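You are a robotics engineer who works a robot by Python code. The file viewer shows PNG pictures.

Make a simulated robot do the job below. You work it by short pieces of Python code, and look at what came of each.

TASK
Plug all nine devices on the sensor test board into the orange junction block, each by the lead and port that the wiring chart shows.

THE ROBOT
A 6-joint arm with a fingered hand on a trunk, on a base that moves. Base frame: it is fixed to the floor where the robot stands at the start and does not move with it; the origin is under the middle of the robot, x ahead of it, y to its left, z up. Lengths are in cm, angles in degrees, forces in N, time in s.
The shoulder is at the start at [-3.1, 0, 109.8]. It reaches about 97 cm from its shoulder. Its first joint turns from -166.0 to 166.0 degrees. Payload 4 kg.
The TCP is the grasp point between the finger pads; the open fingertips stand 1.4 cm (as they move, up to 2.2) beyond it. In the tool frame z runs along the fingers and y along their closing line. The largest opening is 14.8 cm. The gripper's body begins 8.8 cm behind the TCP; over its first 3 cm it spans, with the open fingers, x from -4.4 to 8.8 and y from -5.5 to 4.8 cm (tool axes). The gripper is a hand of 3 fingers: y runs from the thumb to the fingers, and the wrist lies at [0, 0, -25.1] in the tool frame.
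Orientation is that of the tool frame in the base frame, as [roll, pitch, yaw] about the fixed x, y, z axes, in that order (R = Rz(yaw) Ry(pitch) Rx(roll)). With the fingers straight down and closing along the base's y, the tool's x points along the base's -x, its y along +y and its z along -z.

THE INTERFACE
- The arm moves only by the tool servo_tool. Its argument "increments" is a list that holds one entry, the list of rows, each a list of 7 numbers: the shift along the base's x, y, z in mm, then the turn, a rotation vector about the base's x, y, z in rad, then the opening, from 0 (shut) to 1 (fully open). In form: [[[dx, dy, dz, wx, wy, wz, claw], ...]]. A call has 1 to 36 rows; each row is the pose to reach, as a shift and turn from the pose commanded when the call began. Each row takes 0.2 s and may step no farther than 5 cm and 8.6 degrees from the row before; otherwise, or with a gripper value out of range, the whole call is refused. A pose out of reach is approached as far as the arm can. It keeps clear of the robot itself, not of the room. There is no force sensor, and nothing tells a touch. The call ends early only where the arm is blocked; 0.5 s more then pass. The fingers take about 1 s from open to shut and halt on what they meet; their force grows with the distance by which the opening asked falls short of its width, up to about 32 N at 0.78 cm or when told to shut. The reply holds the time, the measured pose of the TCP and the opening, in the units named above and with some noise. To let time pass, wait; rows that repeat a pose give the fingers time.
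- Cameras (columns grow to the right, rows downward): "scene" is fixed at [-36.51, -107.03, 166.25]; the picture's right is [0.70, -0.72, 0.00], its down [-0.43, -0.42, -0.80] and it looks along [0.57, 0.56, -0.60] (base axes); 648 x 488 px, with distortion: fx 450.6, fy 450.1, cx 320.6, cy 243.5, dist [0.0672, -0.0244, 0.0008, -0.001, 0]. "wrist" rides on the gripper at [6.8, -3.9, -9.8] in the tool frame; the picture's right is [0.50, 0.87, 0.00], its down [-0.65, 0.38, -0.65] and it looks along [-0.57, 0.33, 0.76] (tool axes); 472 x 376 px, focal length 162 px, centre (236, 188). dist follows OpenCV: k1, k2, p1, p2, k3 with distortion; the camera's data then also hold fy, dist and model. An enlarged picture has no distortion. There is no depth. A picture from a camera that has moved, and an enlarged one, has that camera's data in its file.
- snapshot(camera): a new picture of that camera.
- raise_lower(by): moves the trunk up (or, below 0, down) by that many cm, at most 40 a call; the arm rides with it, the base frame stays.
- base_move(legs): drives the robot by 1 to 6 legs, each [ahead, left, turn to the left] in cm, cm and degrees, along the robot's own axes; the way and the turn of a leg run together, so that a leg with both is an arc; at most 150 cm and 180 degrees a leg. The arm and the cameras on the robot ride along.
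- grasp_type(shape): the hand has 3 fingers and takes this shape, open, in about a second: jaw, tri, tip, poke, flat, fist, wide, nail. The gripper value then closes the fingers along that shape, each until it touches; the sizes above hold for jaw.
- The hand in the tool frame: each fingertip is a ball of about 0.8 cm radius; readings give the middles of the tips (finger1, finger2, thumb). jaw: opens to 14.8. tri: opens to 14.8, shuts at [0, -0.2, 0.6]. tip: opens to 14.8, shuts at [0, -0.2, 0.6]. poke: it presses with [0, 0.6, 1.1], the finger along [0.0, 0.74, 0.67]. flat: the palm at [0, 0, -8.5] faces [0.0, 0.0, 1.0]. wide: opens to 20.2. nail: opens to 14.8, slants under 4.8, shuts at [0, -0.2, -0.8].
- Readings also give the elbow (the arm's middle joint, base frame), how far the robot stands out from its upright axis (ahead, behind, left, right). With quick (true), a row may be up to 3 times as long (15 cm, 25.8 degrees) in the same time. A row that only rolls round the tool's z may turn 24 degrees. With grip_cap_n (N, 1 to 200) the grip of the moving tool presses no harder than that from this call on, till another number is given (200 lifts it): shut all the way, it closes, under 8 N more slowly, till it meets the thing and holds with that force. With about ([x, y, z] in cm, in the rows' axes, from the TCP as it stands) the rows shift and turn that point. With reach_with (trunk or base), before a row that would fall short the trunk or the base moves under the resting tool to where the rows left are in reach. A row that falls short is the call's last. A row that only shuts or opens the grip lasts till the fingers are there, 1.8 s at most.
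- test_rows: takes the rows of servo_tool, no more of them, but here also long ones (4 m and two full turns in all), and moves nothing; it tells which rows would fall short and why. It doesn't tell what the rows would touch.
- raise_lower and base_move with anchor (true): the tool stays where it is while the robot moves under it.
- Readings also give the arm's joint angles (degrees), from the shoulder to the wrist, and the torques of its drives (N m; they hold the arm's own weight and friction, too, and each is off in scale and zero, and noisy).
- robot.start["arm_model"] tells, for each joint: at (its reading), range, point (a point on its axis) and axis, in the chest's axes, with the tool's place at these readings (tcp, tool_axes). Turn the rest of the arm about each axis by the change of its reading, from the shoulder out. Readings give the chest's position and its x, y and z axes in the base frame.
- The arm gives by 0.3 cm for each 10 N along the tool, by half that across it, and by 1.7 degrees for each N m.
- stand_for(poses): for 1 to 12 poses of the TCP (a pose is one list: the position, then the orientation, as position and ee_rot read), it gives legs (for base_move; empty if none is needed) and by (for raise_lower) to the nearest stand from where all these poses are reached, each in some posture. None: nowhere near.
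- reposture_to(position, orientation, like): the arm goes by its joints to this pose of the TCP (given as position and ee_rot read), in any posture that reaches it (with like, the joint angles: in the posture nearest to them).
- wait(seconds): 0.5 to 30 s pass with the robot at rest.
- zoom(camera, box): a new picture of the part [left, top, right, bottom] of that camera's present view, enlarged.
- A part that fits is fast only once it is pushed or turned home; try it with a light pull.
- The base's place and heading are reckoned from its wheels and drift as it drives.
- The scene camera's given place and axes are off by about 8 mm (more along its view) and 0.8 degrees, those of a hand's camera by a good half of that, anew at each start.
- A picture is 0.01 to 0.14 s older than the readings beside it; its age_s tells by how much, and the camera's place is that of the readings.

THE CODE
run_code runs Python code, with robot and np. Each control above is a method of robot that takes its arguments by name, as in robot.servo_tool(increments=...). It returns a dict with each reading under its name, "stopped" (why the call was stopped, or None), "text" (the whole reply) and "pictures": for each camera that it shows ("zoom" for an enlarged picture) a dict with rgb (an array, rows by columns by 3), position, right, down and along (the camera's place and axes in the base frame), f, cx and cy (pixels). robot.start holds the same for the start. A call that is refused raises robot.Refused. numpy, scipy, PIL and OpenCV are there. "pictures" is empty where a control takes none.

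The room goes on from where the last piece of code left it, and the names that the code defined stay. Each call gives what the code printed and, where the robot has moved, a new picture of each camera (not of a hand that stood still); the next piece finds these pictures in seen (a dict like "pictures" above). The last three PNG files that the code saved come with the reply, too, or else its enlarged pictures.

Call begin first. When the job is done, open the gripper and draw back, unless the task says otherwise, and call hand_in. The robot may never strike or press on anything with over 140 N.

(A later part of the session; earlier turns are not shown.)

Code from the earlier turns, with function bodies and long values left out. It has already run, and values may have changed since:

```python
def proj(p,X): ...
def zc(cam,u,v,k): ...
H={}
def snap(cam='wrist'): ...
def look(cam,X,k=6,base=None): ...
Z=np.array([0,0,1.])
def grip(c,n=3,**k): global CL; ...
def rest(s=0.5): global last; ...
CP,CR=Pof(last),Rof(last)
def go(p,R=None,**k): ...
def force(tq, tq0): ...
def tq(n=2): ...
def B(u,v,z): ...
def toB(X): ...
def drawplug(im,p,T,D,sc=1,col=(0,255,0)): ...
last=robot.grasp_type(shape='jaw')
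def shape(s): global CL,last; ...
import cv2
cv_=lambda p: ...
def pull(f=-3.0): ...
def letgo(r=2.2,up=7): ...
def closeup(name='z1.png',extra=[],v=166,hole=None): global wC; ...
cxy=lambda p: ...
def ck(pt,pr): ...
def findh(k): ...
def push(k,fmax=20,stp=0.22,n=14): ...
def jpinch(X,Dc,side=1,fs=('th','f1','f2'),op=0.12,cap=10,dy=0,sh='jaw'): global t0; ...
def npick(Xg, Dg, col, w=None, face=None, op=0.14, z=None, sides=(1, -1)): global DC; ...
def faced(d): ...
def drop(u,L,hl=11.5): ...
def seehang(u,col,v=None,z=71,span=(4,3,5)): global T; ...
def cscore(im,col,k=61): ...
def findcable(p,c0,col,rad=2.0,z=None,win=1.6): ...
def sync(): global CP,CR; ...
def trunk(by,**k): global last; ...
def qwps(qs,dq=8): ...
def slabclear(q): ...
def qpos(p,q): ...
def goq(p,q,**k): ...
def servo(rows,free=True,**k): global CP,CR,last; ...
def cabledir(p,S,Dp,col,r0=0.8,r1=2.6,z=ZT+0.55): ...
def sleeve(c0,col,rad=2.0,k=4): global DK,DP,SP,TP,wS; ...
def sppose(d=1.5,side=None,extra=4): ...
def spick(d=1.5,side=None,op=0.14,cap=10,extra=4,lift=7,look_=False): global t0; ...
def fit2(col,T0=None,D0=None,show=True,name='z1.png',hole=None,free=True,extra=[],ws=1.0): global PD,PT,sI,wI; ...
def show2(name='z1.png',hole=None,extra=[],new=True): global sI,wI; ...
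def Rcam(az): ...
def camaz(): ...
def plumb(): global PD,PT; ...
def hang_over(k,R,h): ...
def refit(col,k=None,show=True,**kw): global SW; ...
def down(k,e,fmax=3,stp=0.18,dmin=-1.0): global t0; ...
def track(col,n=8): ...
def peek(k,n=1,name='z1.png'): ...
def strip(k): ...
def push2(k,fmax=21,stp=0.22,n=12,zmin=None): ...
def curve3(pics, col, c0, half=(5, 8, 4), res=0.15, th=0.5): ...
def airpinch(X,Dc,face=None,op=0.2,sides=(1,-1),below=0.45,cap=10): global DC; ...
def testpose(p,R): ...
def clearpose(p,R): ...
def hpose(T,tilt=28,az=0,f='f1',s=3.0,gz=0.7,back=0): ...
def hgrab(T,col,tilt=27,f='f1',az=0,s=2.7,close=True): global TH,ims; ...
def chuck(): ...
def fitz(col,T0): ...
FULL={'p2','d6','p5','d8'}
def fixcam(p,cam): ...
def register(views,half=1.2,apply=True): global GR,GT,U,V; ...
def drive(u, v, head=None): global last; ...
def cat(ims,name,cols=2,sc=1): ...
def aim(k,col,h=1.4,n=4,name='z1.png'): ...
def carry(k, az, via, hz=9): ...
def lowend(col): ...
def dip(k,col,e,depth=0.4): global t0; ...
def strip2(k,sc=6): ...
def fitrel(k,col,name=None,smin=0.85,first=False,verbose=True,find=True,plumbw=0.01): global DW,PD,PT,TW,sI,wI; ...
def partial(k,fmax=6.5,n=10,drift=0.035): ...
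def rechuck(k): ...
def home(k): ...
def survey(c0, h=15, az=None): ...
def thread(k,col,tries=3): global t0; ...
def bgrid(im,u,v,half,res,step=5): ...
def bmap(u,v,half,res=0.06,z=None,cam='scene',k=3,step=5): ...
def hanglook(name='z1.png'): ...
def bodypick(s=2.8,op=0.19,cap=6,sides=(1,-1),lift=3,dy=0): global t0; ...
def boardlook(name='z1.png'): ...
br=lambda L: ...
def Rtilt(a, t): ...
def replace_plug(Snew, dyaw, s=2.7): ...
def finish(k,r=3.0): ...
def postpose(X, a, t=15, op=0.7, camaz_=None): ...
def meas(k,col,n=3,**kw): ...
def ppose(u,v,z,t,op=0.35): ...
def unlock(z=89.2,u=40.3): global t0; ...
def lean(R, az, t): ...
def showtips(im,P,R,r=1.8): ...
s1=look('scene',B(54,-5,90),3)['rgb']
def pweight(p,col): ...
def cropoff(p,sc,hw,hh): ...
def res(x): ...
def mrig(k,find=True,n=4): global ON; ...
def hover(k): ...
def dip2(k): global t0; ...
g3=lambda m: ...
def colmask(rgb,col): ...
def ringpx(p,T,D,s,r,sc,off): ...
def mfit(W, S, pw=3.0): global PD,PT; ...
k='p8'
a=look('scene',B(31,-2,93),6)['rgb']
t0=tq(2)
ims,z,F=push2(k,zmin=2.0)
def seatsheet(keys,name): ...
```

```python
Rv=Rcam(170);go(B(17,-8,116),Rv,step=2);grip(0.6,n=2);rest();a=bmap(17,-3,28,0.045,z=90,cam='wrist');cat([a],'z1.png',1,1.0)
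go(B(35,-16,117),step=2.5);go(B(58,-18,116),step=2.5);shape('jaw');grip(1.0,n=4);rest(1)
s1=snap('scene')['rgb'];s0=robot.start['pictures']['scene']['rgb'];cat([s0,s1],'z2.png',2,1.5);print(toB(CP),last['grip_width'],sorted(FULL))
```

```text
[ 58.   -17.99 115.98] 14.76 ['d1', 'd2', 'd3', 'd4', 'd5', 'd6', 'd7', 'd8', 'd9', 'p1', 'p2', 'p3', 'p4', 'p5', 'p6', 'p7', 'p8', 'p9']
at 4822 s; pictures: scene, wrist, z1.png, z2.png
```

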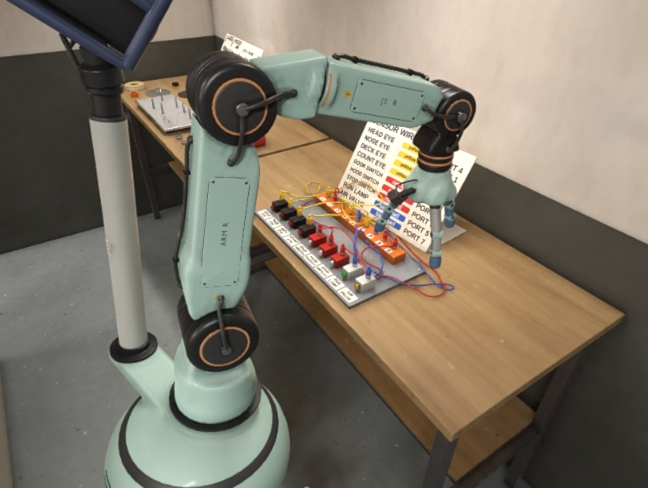

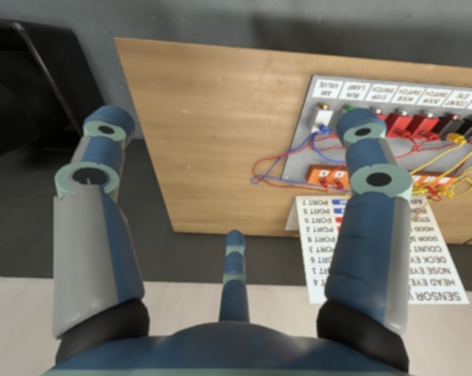

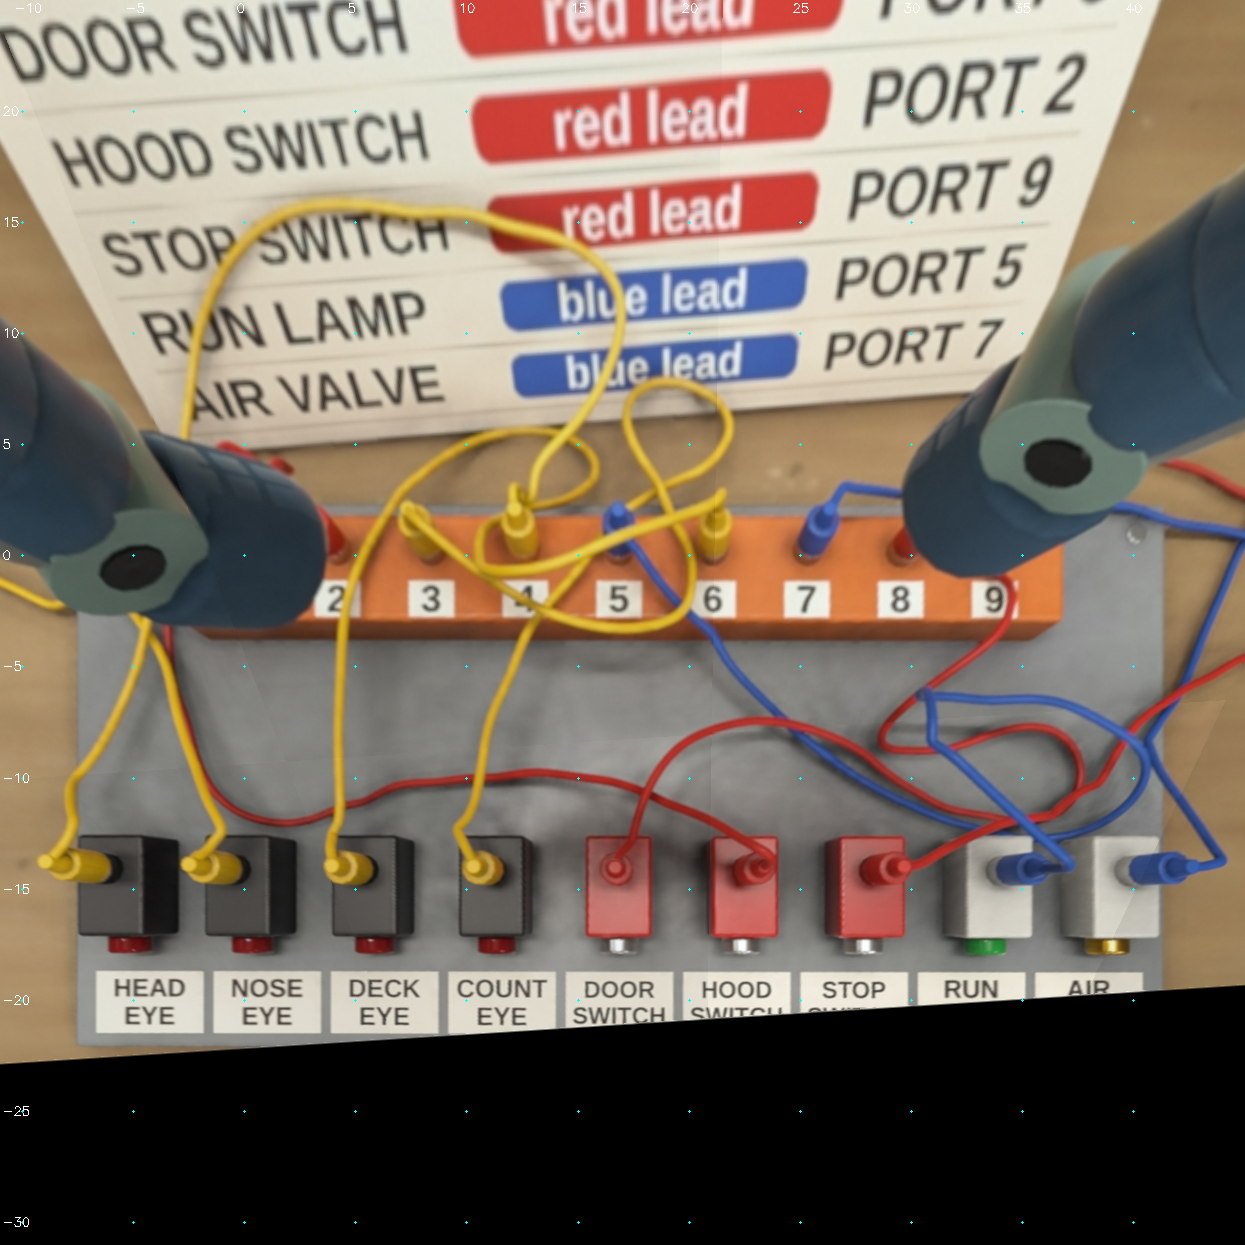

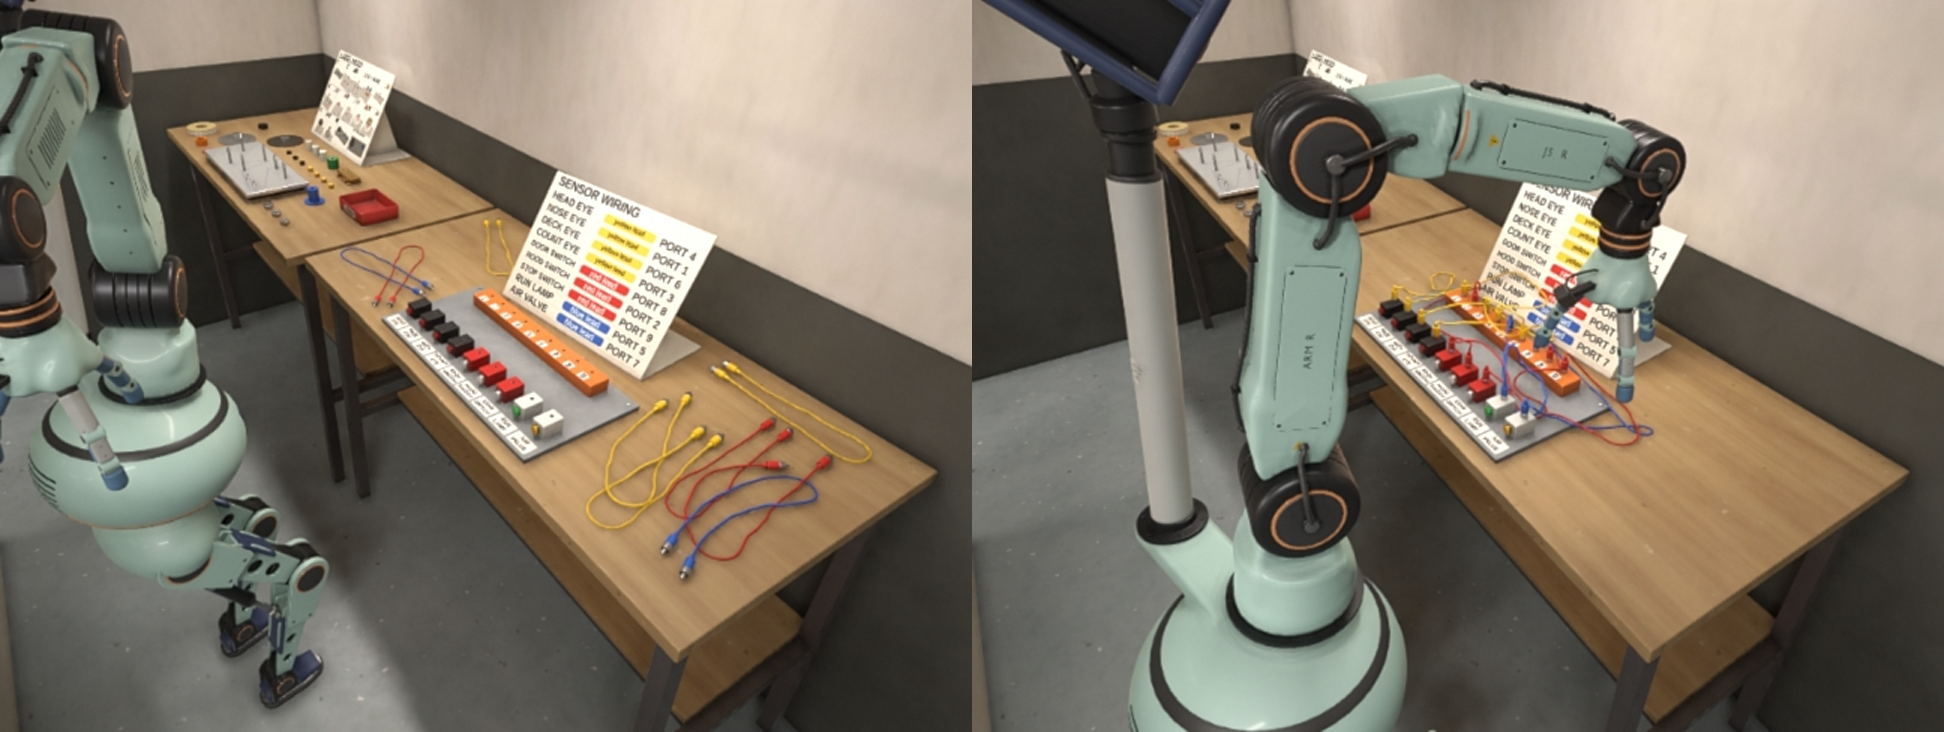

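Request:
hand_in()

```text
Handed in.
```

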